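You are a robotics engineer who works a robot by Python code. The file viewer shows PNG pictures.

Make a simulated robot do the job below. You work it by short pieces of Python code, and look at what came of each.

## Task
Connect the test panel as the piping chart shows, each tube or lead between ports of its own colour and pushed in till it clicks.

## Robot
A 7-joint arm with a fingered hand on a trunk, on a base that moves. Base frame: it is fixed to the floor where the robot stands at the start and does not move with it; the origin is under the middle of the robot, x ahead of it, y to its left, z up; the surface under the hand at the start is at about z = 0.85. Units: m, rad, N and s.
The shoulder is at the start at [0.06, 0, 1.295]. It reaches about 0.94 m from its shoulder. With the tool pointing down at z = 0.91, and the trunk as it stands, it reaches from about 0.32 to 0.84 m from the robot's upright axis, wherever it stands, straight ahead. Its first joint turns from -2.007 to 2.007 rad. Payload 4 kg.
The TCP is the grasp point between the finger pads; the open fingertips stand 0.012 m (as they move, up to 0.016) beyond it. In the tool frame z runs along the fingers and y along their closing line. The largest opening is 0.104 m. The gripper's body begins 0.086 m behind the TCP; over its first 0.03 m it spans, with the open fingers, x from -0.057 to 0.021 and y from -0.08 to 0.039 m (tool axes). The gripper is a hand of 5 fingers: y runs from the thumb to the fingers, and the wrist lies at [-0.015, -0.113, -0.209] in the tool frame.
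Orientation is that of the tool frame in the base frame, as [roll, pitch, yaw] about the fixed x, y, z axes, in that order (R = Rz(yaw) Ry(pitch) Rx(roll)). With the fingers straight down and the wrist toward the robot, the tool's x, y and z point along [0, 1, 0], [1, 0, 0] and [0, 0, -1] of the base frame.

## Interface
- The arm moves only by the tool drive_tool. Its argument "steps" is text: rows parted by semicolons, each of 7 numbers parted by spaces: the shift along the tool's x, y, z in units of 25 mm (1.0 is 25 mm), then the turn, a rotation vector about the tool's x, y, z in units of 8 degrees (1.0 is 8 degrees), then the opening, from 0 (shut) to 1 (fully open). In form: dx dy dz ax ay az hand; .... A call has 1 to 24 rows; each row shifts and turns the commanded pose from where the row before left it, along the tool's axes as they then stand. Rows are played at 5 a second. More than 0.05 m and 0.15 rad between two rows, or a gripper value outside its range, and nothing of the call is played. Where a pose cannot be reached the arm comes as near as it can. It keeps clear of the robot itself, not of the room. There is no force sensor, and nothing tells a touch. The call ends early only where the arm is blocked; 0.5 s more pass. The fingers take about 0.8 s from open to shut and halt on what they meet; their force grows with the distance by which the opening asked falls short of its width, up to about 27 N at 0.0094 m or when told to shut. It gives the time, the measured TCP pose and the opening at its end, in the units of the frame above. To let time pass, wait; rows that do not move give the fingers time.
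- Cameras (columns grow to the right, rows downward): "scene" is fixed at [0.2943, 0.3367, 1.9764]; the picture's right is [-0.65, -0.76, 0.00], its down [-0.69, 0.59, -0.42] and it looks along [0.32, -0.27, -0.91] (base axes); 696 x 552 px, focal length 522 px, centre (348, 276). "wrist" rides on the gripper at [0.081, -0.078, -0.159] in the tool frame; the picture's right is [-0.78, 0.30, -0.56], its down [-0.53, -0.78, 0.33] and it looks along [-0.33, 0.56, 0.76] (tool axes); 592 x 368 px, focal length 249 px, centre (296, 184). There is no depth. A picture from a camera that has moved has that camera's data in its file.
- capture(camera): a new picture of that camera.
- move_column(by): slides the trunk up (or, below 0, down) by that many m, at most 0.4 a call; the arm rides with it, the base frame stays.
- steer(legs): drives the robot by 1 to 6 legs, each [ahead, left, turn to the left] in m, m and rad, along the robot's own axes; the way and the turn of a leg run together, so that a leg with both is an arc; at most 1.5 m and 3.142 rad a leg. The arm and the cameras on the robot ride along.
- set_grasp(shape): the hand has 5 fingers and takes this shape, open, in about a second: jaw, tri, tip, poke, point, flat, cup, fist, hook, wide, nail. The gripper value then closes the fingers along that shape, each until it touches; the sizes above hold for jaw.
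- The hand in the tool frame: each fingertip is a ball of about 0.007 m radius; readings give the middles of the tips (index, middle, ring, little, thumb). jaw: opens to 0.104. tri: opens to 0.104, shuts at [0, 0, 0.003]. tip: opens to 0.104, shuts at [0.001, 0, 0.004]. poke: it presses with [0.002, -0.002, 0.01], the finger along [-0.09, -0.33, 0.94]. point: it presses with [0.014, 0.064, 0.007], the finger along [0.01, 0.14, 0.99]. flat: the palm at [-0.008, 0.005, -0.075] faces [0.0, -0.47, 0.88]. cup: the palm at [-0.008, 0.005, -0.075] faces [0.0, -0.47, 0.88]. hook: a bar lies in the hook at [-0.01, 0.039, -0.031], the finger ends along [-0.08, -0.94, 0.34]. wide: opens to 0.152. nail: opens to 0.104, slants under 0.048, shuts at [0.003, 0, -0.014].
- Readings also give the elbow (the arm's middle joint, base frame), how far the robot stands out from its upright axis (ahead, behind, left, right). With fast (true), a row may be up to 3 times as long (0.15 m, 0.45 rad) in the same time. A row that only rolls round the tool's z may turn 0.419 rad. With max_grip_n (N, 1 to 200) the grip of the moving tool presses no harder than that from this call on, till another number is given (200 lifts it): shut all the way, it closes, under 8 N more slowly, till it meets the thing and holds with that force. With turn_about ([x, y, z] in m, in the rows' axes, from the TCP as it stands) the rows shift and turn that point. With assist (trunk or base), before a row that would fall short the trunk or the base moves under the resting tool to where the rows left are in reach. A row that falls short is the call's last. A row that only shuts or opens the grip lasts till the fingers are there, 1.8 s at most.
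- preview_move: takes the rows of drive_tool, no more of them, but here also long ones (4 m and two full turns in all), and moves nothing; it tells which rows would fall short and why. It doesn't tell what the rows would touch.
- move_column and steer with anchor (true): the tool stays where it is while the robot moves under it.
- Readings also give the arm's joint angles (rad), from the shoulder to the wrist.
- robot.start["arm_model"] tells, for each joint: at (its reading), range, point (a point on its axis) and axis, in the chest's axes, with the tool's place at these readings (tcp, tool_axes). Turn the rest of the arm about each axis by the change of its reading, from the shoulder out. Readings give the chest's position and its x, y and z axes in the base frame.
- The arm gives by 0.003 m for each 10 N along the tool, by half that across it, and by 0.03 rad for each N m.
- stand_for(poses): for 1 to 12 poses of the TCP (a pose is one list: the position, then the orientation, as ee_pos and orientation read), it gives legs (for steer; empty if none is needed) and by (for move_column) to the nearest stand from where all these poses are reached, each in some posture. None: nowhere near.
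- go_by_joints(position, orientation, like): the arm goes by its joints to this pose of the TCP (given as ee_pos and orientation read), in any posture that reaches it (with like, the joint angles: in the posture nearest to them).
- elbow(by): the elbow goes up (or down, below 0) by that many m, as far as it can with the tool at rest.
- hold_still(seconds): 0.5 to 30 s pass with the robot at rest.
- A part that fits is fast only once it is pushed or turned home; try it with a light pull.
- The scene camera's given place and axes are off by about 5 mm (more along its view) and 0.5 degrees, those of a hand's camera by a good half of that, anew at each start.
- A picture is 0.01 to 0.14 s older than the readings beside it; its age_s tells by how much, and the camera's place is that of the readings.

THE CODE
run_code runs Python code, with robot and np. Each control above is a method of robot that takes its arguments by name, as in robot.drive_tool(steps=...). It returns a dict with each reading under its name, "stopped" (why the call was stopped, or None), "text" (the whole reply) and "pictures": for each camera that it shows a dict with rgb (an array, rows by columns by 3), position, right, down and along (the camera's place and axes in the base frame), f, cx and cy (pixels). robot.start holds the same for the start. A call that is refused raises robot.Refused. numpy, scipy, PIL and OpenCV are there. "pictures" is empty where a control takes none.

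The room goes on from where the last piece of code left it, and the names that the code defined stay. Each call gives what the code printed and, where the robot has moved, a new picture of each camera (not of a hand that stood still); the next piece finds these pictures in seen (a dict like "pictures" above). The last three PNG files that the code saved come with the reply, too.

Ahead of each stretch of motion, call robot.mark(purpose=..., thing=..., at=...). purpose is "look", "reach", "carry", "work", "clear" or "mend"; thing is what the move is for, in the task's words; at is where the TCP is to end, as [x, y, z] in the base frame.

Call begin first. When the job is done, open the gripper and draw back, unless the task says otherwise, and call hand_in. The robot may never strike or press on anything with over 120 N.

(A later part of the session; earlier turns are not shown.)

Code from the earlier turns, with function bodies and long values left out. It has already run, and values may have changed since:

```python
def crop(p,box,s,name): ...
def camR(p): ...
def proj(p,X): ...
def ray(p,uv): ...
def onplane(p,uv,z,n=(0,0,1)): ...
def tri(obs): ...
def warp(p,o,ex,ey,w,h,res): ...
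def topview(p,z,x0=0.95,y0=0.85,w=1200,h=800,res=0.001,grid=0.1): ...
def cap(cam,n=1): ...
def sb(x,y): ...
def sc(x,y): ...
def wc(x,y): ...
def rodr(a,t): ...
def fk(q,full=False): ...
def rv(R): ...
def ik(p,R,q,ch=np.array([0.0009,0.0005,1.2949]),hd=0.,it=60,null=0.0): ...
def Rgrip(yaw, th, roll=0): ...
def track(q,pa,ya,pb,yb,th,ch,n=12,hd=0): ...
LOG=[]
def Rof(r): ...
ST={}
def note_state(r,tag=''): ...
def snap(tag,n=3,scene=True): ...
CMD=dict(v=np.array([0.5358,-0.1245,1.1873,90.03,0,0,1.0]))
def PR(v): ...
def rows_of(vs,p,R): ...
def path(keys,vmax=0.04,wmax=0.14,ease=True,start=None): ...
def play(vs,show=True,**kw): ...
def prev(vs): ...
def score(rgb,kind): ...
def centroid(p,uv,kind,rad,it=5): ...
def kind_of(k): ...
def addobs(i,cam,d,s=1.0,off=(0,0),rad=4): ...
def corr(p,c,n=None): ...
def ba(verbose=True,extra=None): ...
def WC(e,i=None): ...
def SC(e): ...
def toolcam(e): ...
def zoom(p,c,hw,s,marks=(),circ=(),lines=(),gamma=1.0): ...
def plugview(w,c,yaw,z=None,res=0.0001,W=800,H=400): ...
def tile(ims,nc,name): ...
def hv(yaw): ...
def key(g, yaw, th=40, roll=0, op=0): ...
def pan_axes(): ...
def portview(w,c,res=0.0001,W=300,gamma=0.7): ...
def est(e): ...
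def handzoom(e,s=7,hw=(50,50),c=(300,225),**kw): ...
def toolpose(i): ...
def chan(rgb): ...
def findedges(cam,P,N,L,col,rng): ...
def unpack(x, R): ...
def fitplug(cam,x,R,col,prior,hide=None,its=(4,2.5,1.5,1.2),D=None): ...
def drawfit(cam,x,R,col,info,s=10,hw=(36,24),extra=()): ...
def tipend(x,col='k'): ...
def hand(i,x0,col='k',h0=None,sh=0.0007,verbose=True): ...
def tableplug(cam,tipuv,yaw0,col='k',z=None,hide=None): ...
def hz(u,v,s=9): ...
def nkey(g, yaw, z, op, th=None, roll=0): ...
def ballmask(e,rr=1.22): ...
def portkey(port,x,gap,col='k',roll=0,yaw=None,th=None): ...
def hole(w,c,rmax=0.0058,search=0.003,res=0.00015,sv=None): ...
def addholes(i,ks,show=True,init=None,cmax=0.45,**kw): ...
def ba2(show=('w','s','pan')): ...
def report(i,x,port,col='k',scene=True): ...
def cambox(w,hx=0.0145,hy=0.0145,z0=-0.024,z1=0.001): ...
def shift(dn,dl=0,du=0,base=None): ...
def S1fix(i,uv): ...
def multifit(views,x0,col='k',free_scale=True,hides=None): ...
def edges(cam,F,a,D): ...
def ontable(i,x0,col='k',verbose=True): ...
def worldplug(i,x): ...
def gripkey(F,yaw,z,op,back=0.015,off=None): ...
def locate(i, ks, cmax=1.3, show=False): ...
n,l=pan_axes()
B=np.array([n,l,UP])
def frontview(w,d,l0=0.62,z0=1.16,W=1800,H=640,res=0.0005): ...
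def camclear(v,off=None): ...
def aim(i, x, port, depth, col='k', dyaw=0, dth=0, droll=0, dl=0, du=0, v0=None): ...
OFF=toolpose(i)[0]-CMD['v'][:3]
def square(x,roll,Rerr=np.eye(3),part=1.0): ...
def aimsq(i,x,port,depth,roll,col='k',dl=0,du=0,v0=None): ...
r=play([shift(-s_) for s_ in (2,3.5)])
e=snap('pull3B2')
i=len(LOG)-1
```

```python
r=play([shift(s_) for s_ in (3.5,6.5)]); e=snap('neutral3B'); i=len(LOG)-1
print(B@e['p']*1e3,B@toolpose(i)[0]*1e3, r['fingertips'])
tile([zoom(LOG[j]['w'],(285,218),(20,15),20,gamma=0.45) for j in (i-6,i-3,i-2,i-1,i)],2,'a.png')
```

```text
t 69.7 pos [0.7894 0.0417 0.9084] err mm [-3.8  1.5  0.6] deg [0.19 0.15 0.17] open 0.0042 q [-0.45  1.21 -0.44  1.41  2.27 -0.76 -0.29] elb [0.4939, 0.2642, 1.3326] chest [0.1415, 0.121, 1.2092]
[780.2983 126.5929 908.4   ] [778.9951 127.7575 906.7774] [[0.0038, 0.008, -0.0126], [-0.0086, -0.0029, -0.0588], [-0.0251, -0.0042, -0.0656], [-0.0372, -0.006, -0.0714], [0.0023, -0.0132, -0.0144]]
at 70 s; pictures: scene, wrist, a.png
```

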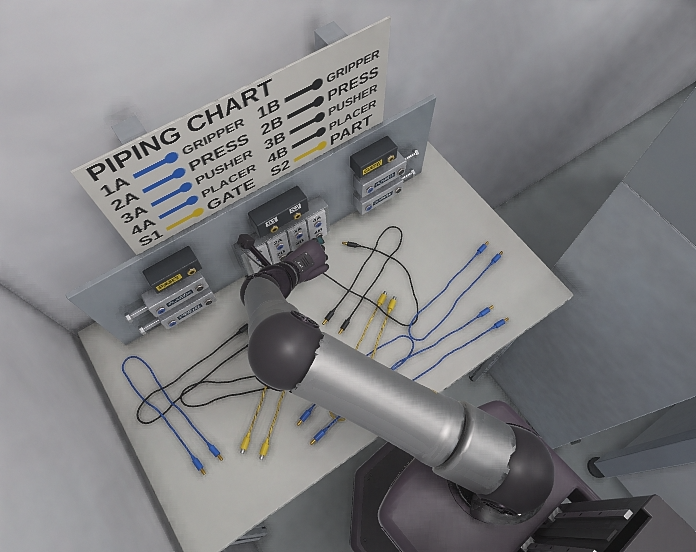

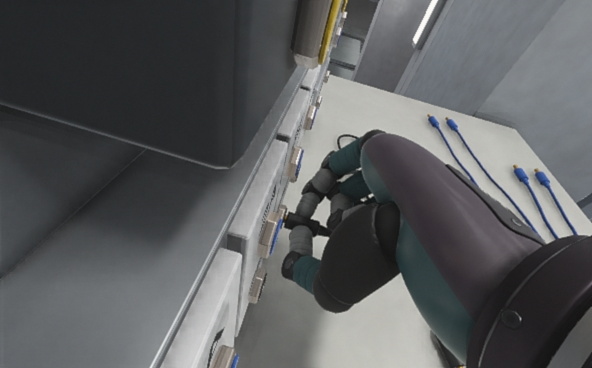

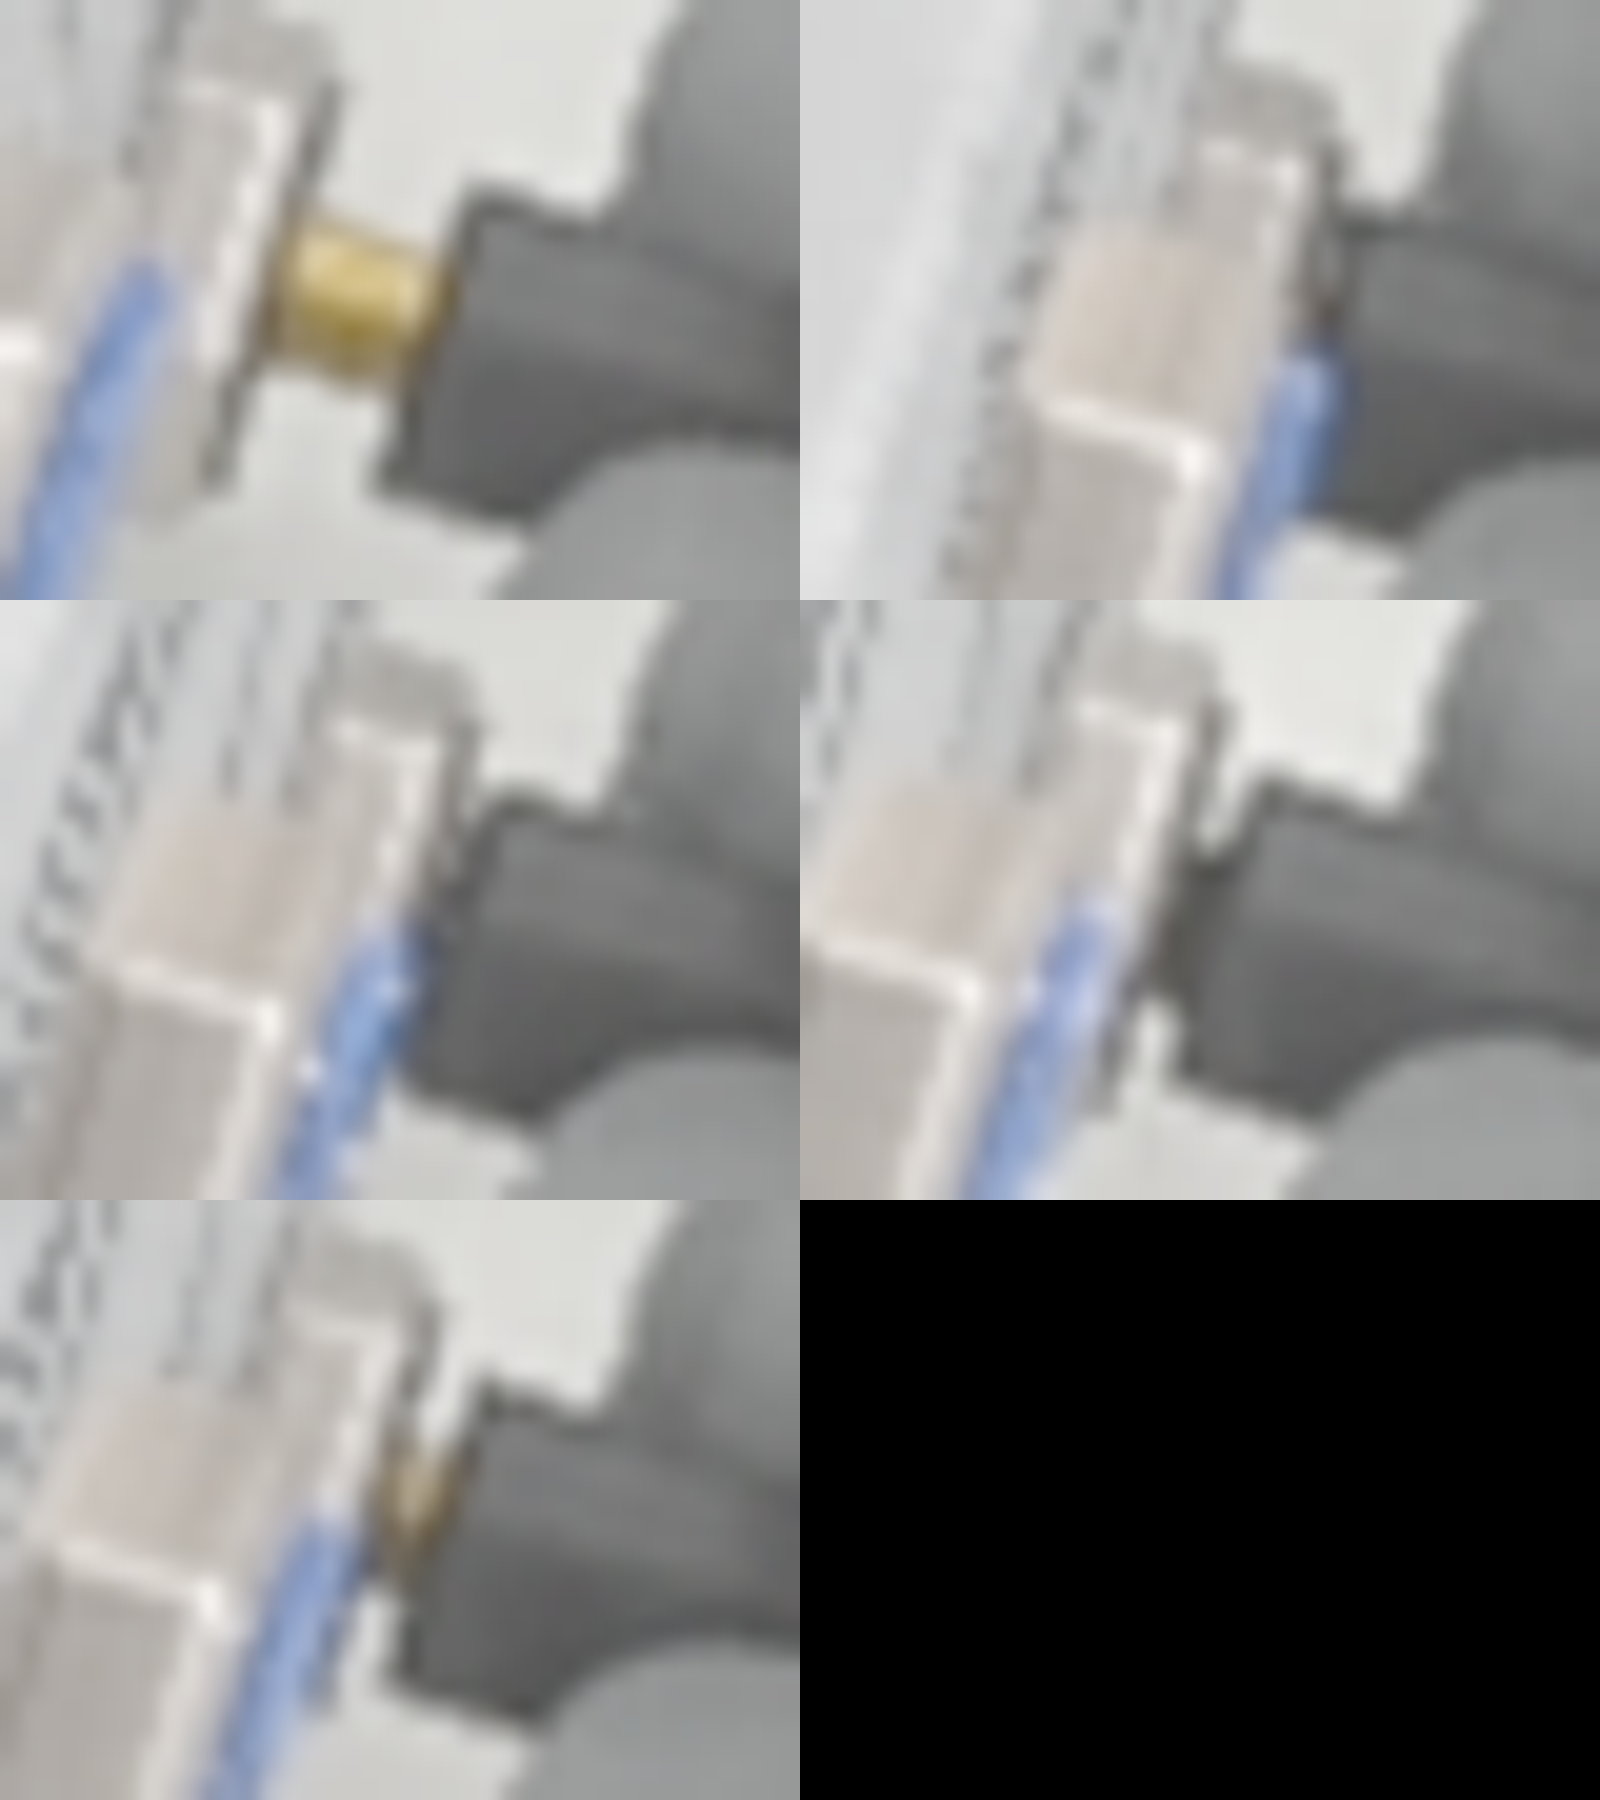

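```python
r=play([shift(s_) for s_ in (0,3,6,9,11.5,13.5)],max_grip_n=200); e=snap('home3B5'); i=len(LOG)-1
print(B@e['p']*1e3,B@toolpose(i)[0]*1e3, r['fingertips'])
tile([zoom(LOG[j]['w'],(292,220),(26,20),15,gamma=0.45) for j in (i-4,i)],2,'a.png')
```

```text
t 71.2 pos [0.7958 0.0398 0.9053] err mm [-10.8   1.1  -2.5] deg [-0.01  0.22 -0.16] open 0.0041 q [-0.43  1.23 -0.42  1.36  2.28 -0.79 -0.31] elb [0.4961, 0.2582, 1.3268] chest [0.1388, 0.1216, 1.2096]
[786.8659 125.3942 905.3   ] [786.0091 126.7655 906.7515] [[0.0038, 0.008, -0.0126], [-0.0086, -0.0029, -0.0588], [-0.0251, -0.0042, -0.0656], [-0.0372, -0.006, -0.0714], [-0.003, -0.0123, -0.016]]
at 71 s; pictures: scene, wrist, a.png
```

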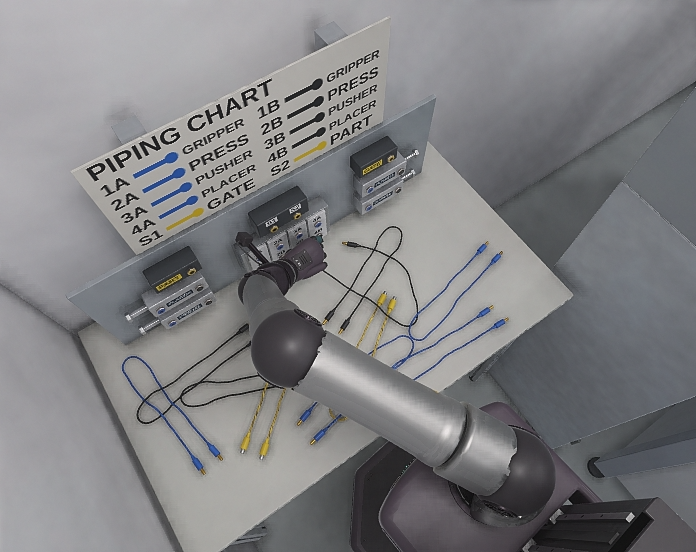

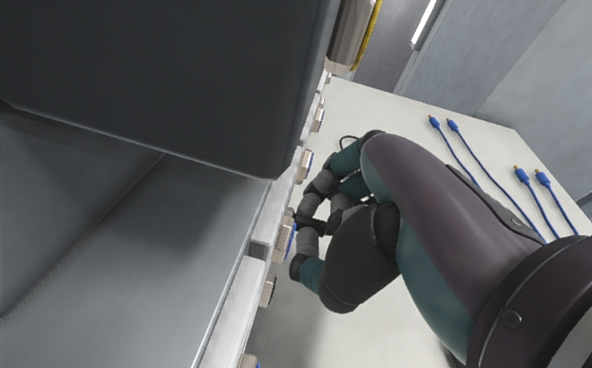

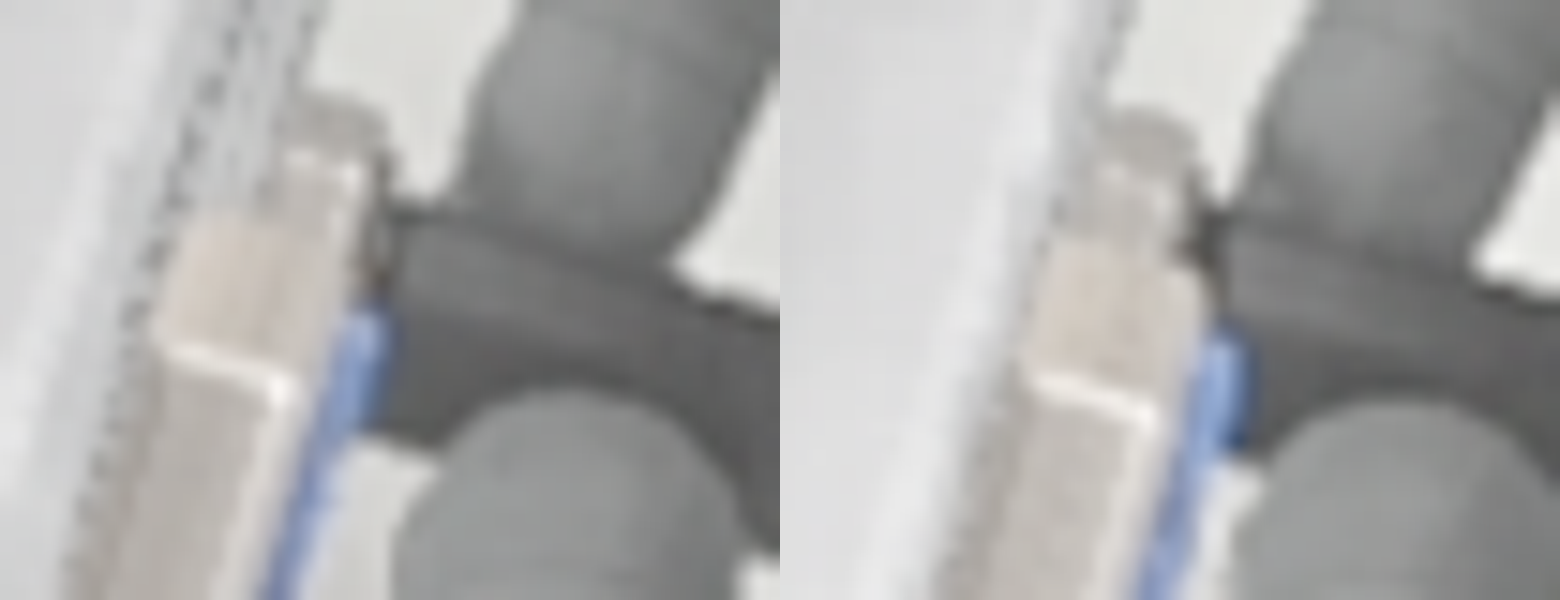

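```python
r=play([shift(-s_) for s_ in (5,10,14,17,19.5)]); e=snap('pull3B3'); i=len(LOG)-1
print(B@e['p']*1e3,B@toolpose(i)[0]*1e3, r['fingertips'])
tile([zoom(LOG[j]['w'],(298,220),(36,24),11,gamma=0.45) for j in (i-5,i-3,i-1,i)],2,'a.png')
```

```text
t 72.7 pos [0.7908 0.0407 0.9068] err mm [ 3.6 -0.1 -1. ] deg [0.09 0.22 0.18] open 0.0027 q [-0.45  1.2  -0.43  1.42  2.25 -0.77 -0.28] elb [0.4949, 0.2608, 1.3378] chest [0.1437, 0.1215, 1.209]
[781.798  125.7497 906.8   ] [781.2971 126.2749 905.5662] [[0.0038, 0.008, -0.0126], [-0.0086, -0.0029, -0.0588], [-0.0251, -0.0042, -0.0656], [-0.0372, -0.006, -0.0714], [0.0011, -0.0127, -0.0153]]
at 73 s; pictures: scene, wrist, a.png
```

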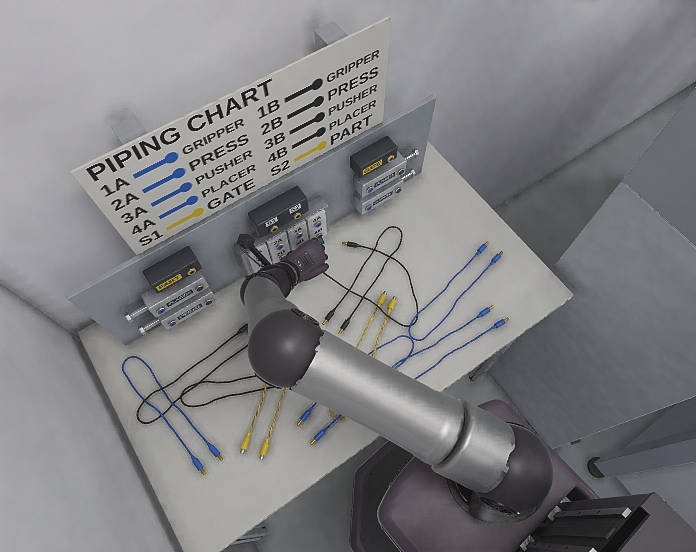

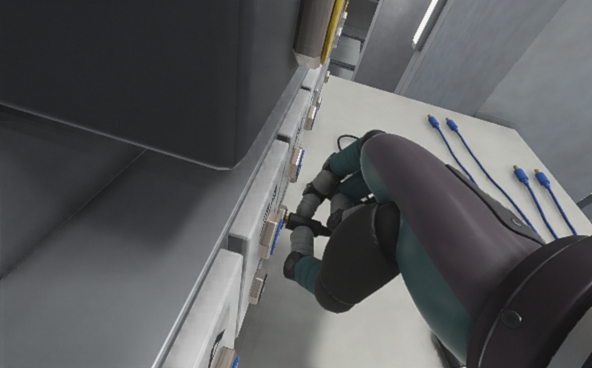

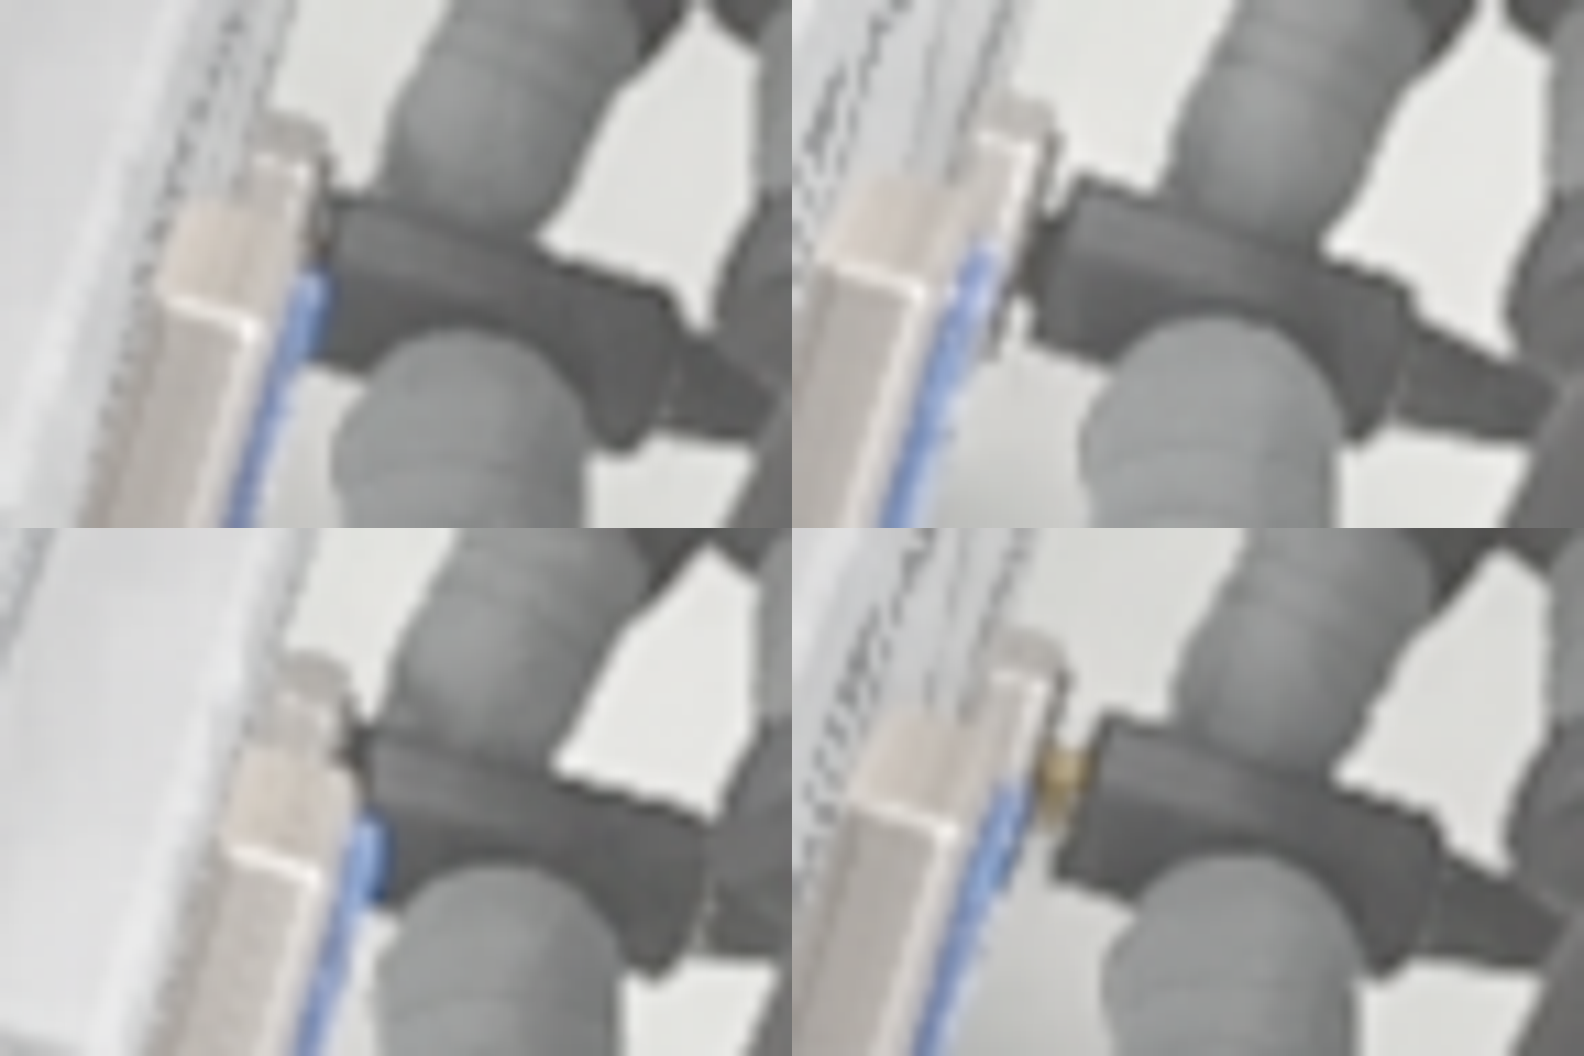

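```python
v=shift(7); vo=v.copy(); vo[6]=0.2
r=play([shift(3.5),v]); e=snap('neutral2'); print(B@e['p']*1e3, r['fingertips'])
r=play([vo]); e=snap('open3B'); i=len(LOG)-1
print(B@e['p']*1e3,B@toolpose(i)[0]*1e3, r['fingertips'])
tile([zoom(LOG[j]['w'],(298,220),(36,30),11,gamma=0.45) for j in (i-1,i)],2,'a.png')
```

```text
t 73.6 pos [0.7915 0.0417 0.9064] err mm [-2.7  1.6 -1.4] deg [-0.11  0.29  0.02] open 0.0027 q [-0.45  1.22 -0.44  1.4   2.28 -0.77 -0.3 ] elb [0.4951, 0.2642, 1.3286] chest [0.1413, 0.1219, 1.2088]
[782.3861 126.8194 906.4   ] [[0.0038, 0.008, -0.0126], [-0.0086, -0.0029, -0.0588], [-0.0251, -0.0042, -0.0656], [-0.0372, -0.006, -0.0714], [-0.0001, -0.0118, -0.0145]]
t 75.1 pos [0.7929 0.0384 0.9056] err mm [-1.3 -1.7 -2.2] deg [0.13 0.1  0.03] open 0.022 q [-0.45  1.22 -0.44  1.4   2.27 -0.77 -0.29] elb [0.4941, 0.2609, 1.3336] chest [0.1426, 0.1209, 1.2103]
[784.1338 123.6896 905.6   ] [782.1649 126.3202 905.9219] [[0.0014, 0.0186, -0.0122], [-0.0085, -0.0039, -0.0479], [-0.0251, -0.0063, -0.0573], [-0.037, -0.0089, -0.0644], [0.003, -0.0184, -0.015]]
at 75 s; pictures: scene, wrist, a.png
```

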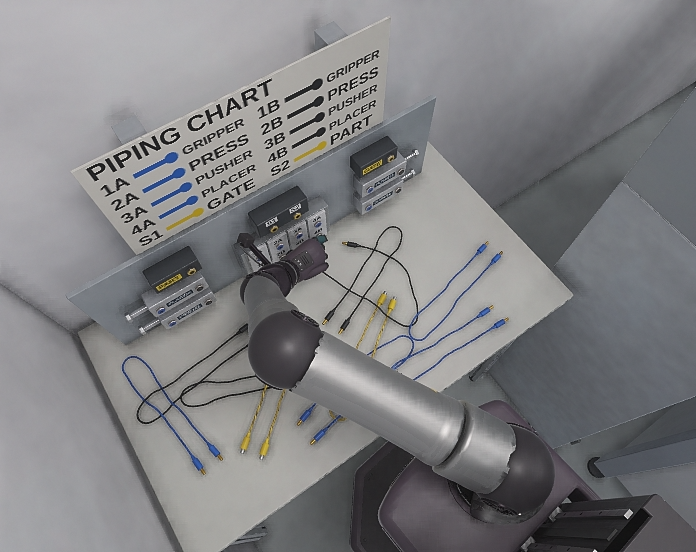

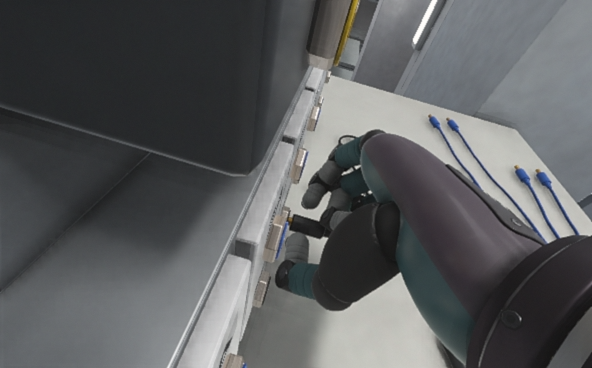

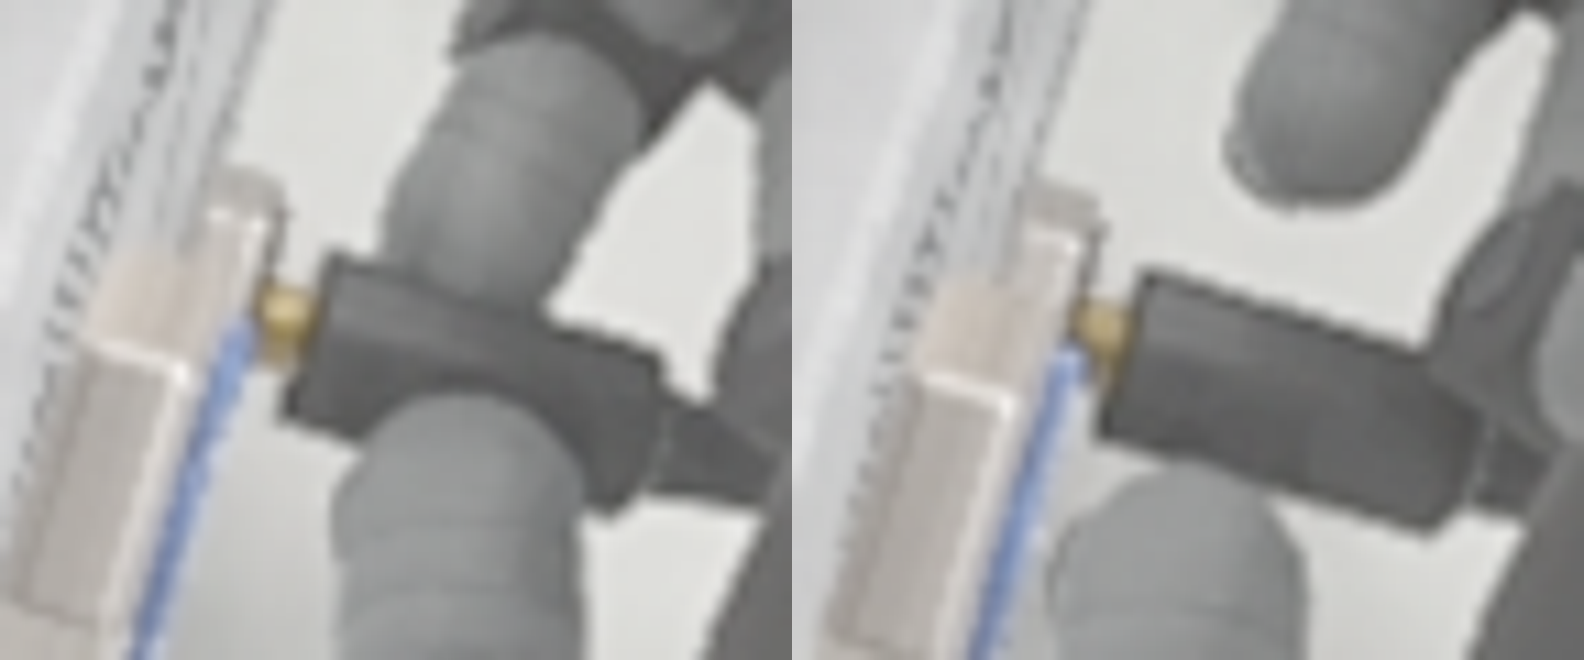

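```python
v=shift(-4,-0.5,-0.5); vs_=v.copy(); vs_[6]=0
r=play([v,vs_],max_grip_n=200); e=snap('reclose',scene=False); i0=len(LOG)-1
def lag(): return (B@(ST['p']-CMD['v'][:3])*1e3).round(1)
print(lag(),r['fingertips'][0],r['fingertips'][4])
for s_ in (5,2.5,2.5,2.5,2.5,2.5):
    r=play([shift(s_)] if s_<3 else [shift(s_/2),shift(s_)],show=False); e=snap('step',scene=False); print(lag(),(B@toolpose(len(LOG)-1)[0]*1e3).round(1),r['chest position'],r['fingertips'][0],r['fingertips'][4])
tile([zoom(LOG[j]['w'],(298,220),(30,22),9,gamma=0.45) for j in range(i0,len(LOG))],3,'a.png')
```

```text
t 77.0 pos [0.7899 0.0403 0.9051] err mm [-0.2  0.3 -2.2] deg [0.13 0.1  0.14] open 0.0035 q [-0.46  1.22 -0.44  1.41  2.27 -0.76 -0.28] elb [0.4956, 0.2655, 1.3329] chest [0.1426, 0.1211, 1.2103]
[-0.3  0.3 -2.2] [0.0032, 0.0073, -0.0127] [0.0021, -0.0125, -0.0152]
[-4.7  0.  -2.3] [779.6 127.1 905.8] [0.1409, 0.1213, 1.2095] [0.0032, 0.0073, -0.0127] [0.0021, -0.0125, -0.0152]
[-7.1 -0.5 -0.8] [781.3 126.8 906.8] [0.1401, 0.1223, 1.2092] [0.0032, 0.0073, -0.0127] [0.0013, -0.0128, -0.0148]
[-6.9 -0.5 -1.8] [783.6 126.  906.7] [0.1398, 0.1224, 1.2092] [0.0032, 0.0073, -0.0127] [0.0013, -0.0128, -0.0148]
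[-9.7  0.2 -0.5] [782.  126.7 906.2] [0.1398, 0.1215, 1.2097] [0.0032, 0.0073, -0.0127] [0.0002, -0.0129, -0.0154]
[-10.3   0.2  -1.2] [784.5 125.8 906.1] [0.1389, 0.1223, 1.2095] [0.0032, 0.0073, -0.0127] [0.0002, -0.0129, -0.0154]
[-11.9   0.4  -1.3] [785.8 125.9 906.9] [0.1386, 0.1225, 1.2095] [0.0032, 0.0073, -0.0127] [-0.0012, -0.0129, -0.0156]
at 81 s; pictures: scene, wrist, a.png
```

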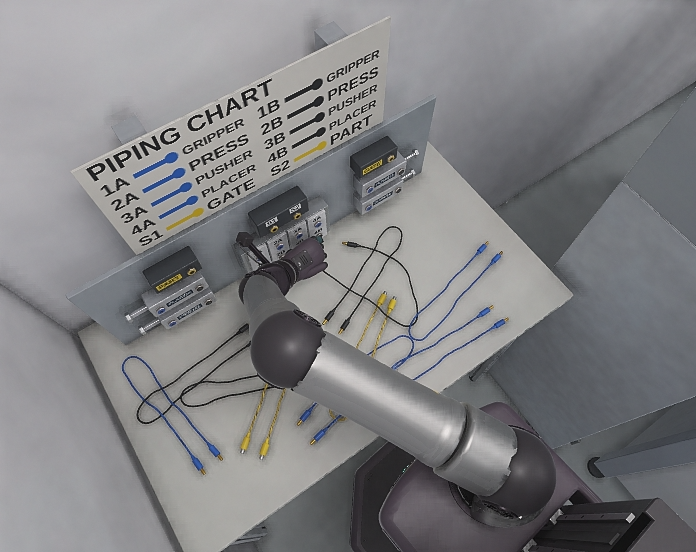

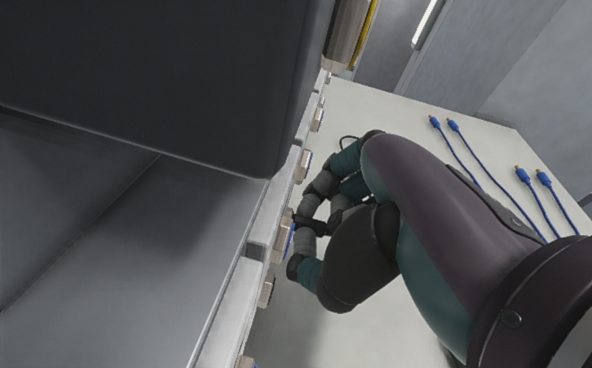

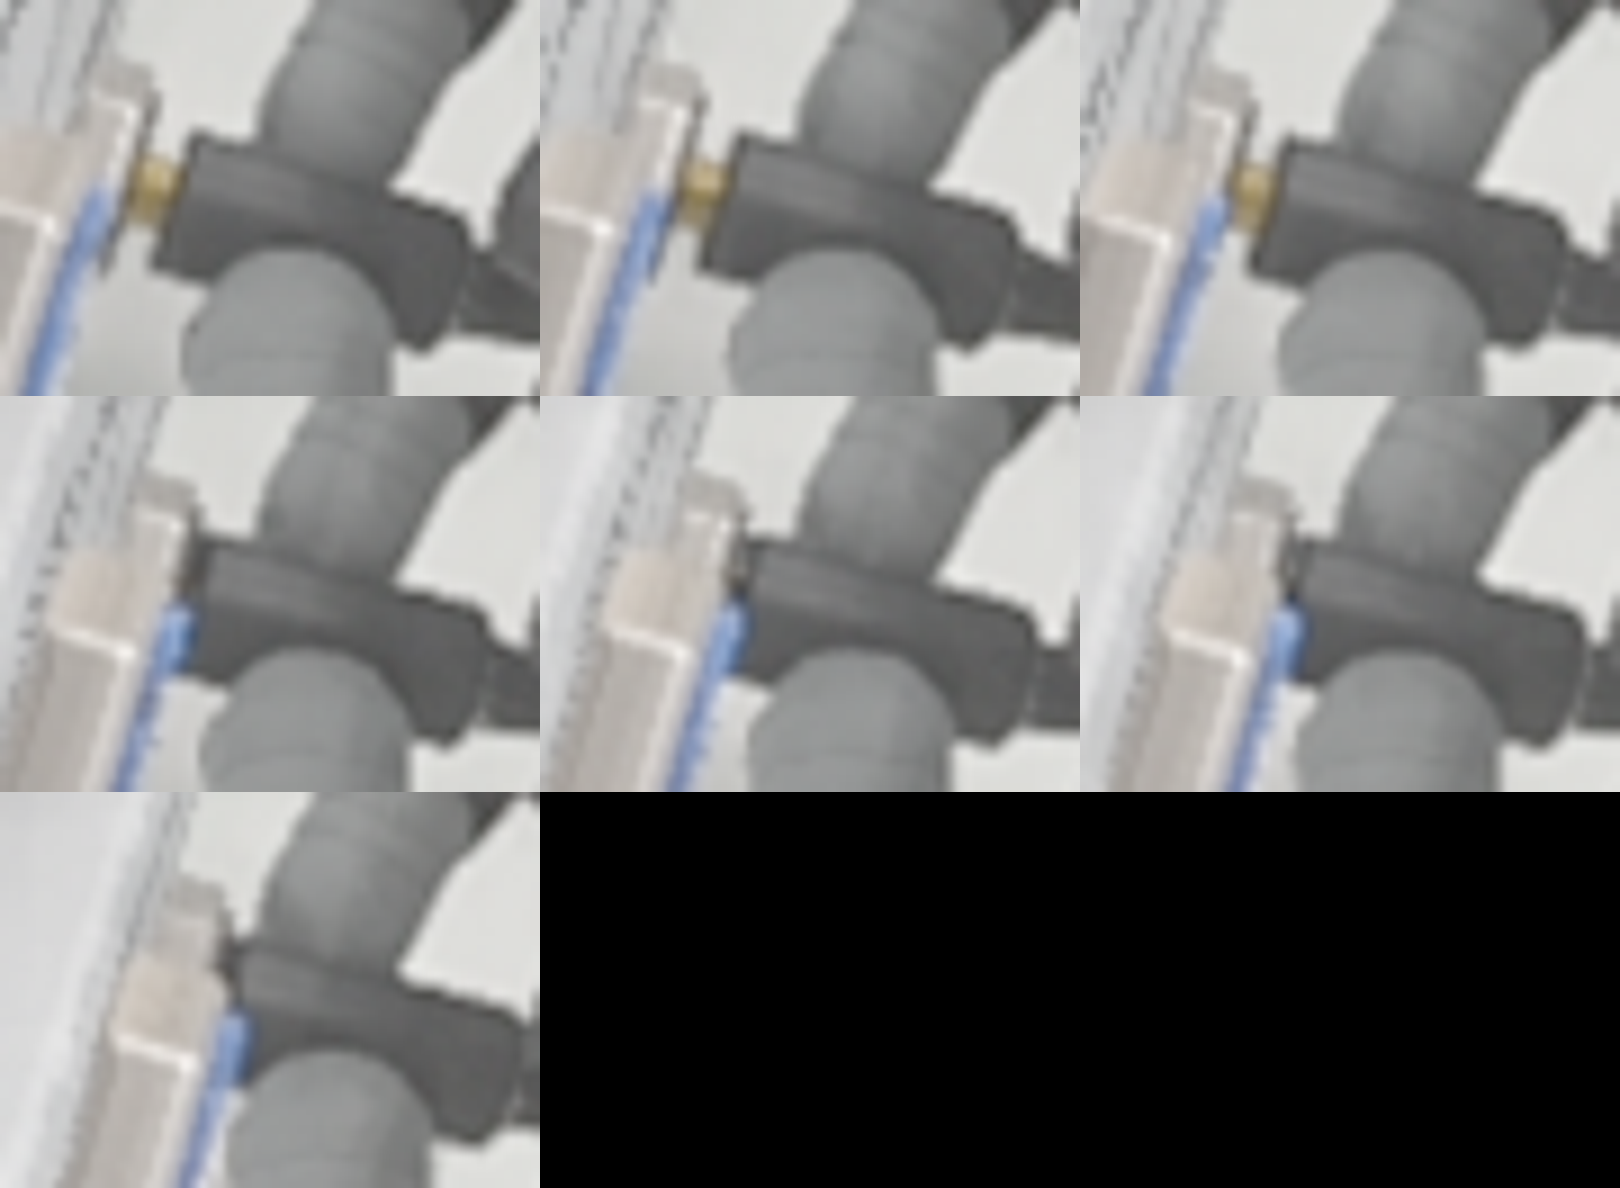

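```python
i0=len(LOG)
for s_ in (15,2.5,2.5,2):
    r=play([shift(-s_)] if s_<3 else [shift(-s_/3),shift(-s_*2/3),shift(-s_)],show=False); e=snap('step',scene=False); print(lag(),(B@toolpose(len(LOG)-1)[0]*1e3).round(1),r['chest position'],r['fingertips'][0],r['fingertips'][4])
tile([zoom(LOG[j]['w'],(298,220),(30,22),11,gamma=0.45) for j in range(i0,len(LOG))],2,'a.png')
```

```text
[ 0.9 -0.8 -1.7] [782.4 126.3 906.9] [0.1436, 0.1222, 1.2107] [0.0032, 0.0073, -0.0127] [0.0014, -0.0135, -0.0148]
[ 3.8  0.6 -0.9] [781.3 126.5 906.4] [0.144, 0.1219, 1.2107] [0.0032, 0.0073, -0.0127] [0.0021, -0.0125, -0.0152]
[ 2.5  1.  -1.9] [780.3 127.8 906. ] [0.1425, 0.1211, 1.2106] [0.0032, 0.0073, -0.0127] [0.0021, -0.0125, -0.0152]
[ 3.2  1.5 -1.4] [777.6 127.7 907.4] [0.1423, 0.1211, 1.2106] [0.0032, 0.0073, -0.0127] [0.0021, -0.0125, -0.0152]
at 83 s; pictures: scene, wrist, a.png
```

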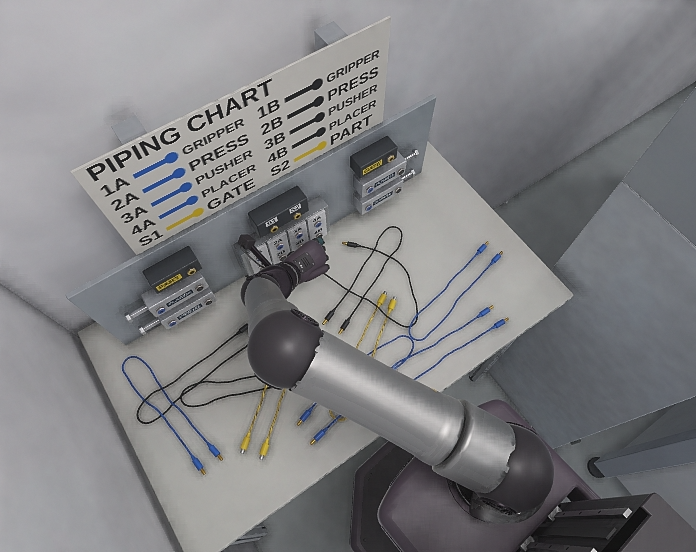

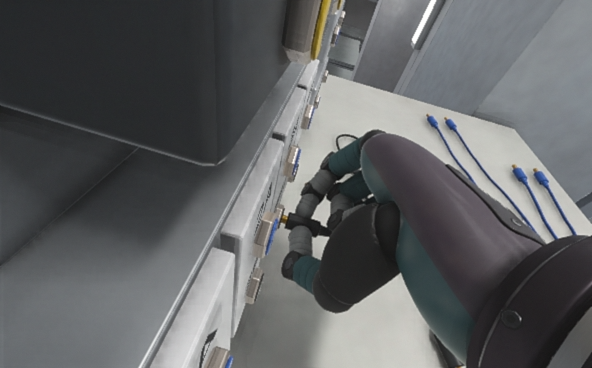

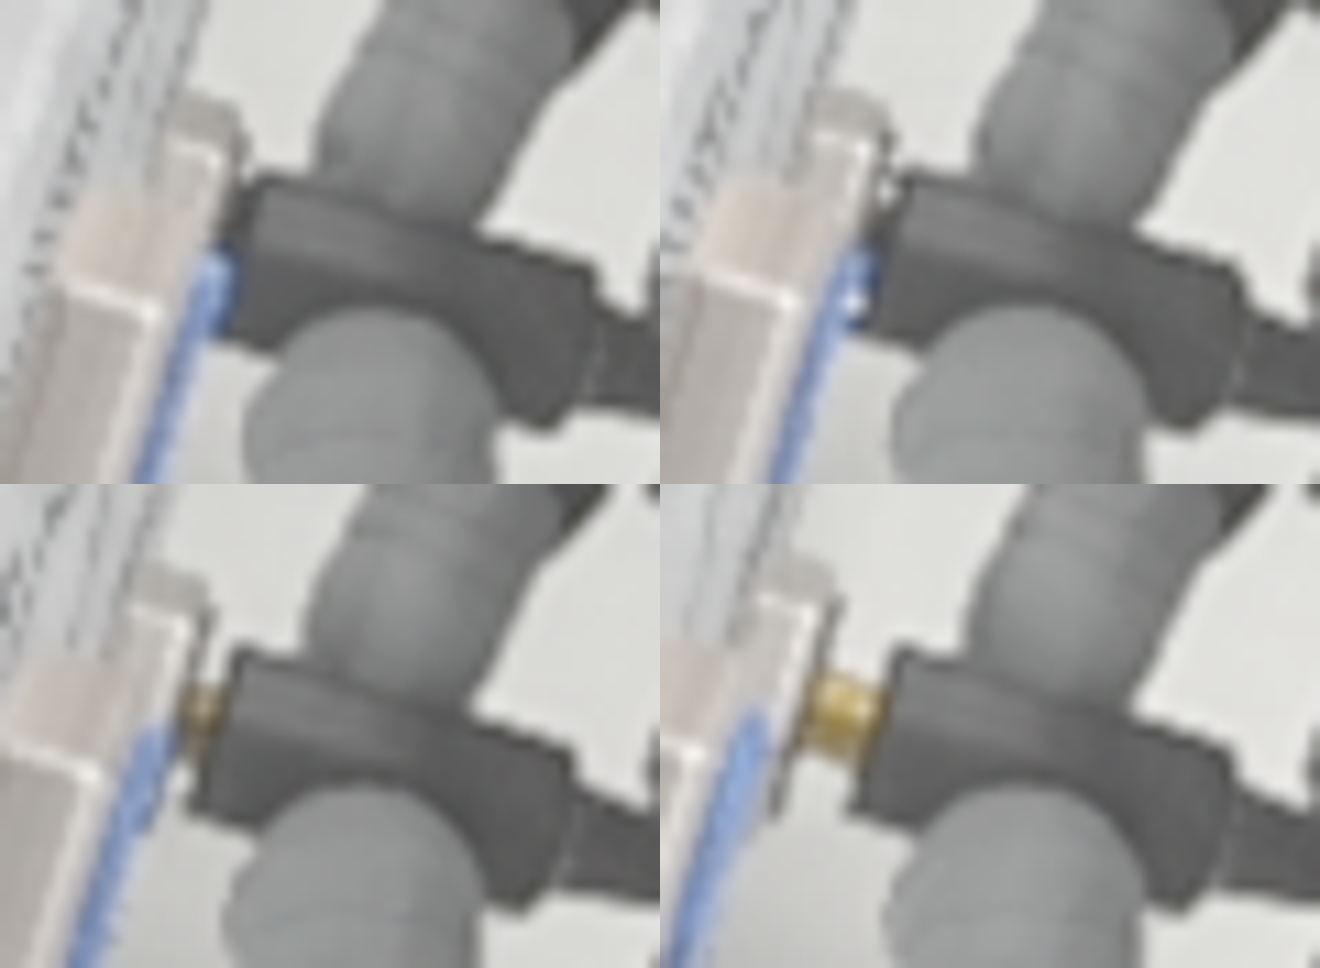

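```python
r=play([shift(s_) for s_ in (5,10,13.5,16,18)],show=False); e=snap('home',scene=False); i0=len(LOG)-1; print(lag(),(B@toolpose(len(LOG)-1)[0]*1e3).round(1))
r=play([shift(-s_) for s_ in (5,9,12)],show=False); e=snap('lightpull',scene=False); print(lag(),(B@toolpose(len(LOG)-1)[0]*1e3).round(1))
robot.mark(purpose='clear',thing='black tube, first plug',at=list(shift(-30,0,40)[:3]))
v=shift(1.5); v[6]=0.21
r=play([v,v],show=False); e=snap('released',scene=False); print(lag(),(B@toolpose(len(LOG)-1)[0]*1e3).round(1))
tile([zoom(LOG[j]['w'],(298,220),(30,26),9,gamma=0.45) for j in range(i0,len(LOG))],3,'a.png')
```

```text
[-10.2  -1.3   0.2] [782.8 125.8 906.2]
[-0.7 -1.  -1.8] [781.6 126.5 906.4]
[-2.9 -1.5 -1.4] [779.5 125.  904.4]
at 87 s; pictures: scene, wrist, a.png
```

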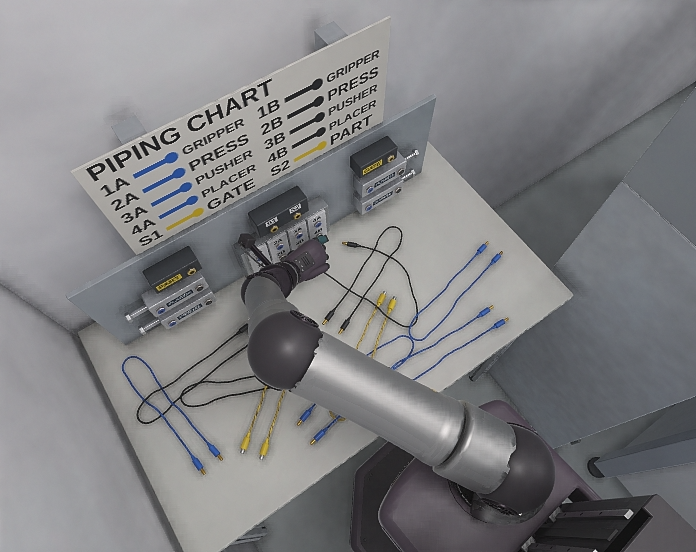

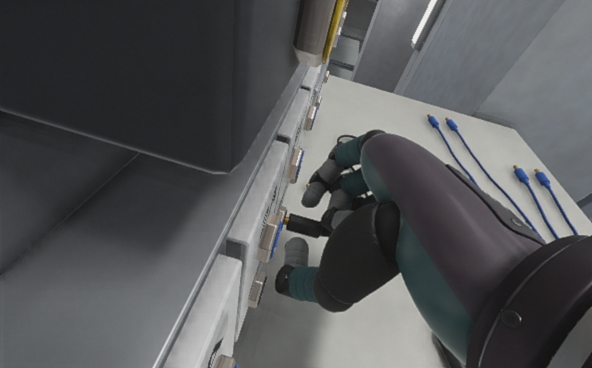

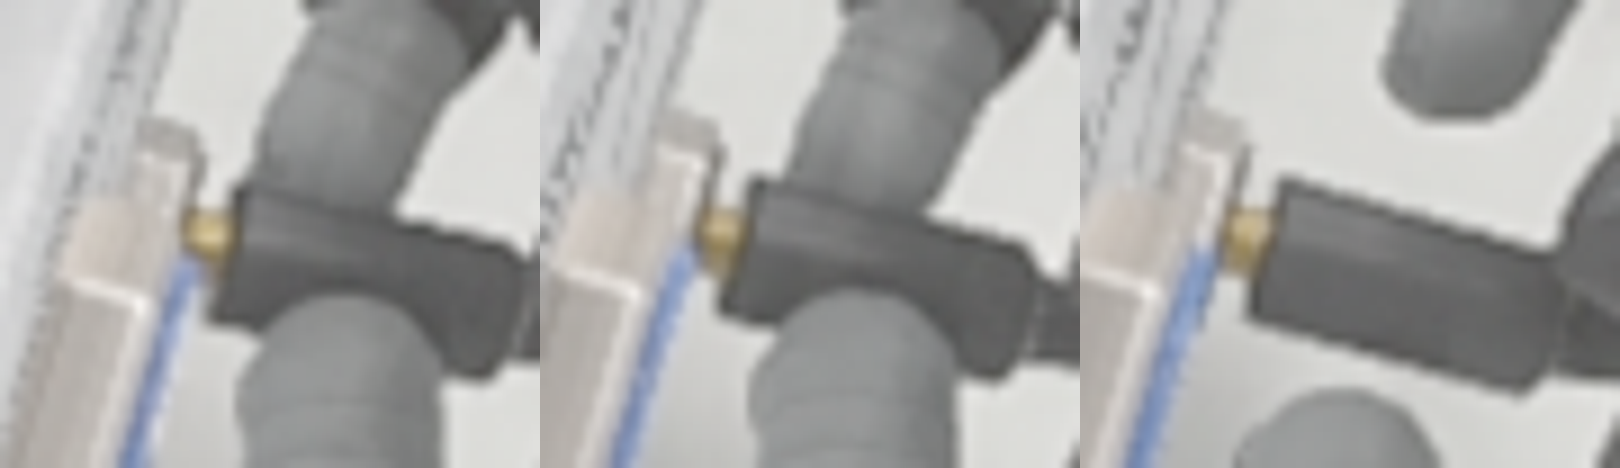

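```python
robot.mark(purpose='work',thing='black tube, first plug into 3B',at=list(shift(2)[:3]))
v=shift(-4,1.0,0); vs_=v.copy(); vs_[6]=0
r=play([v,vs_],max_grip_n=6,show=False); e=snap('reclose',scene=False); i0=len(LOG)-1
print(lag(),r['fingertips'][0],r['fingertips'][4])
for s_ in (3,2.5,2.5):
    r=play([shift(s_)],show=False); e=snap('step',scene=False); print(lag(),(B@toolpose(len(LOG)-1)[0]*1e3).round(1),r['chest position'],r['fingertips'][0],r['fingertips'][4])
tile([zoom(LOG[j]['w'],(298,220),(30,22),11,gamma=0.45) for j in range(i0,len(LOG))],2,'a.png')
```

```text
[-1.4 -0.4 -0.7] [0.0034, 0.009, -0.0142] [0.0034, -0.0127, -0.0147]
[-3.4 -0.7 -0.8] [778.2 127.1 904.9] [0.1414, 0.1209, 1.2122] [0.0034, 0.009, -0.0142] [0.0018, -0.0129, -0.0165]
[-4.6 -0.  -1.5] [779.1 127.7 906. ] [0.141, 0.121, 1.2122] [0.0034, 0.009, -0.0142] [0.0018, -0.0129, -0.0165]
[-4.2  0.  -1.3] [782.7 127.2 907. ] [0.141, 0.1211, 1.2122] [0.0034, 0.009, -0.0142] [0.001, -0.0132, -0.0163]
at 91 s; pictures: scene, wrist, a.png
```

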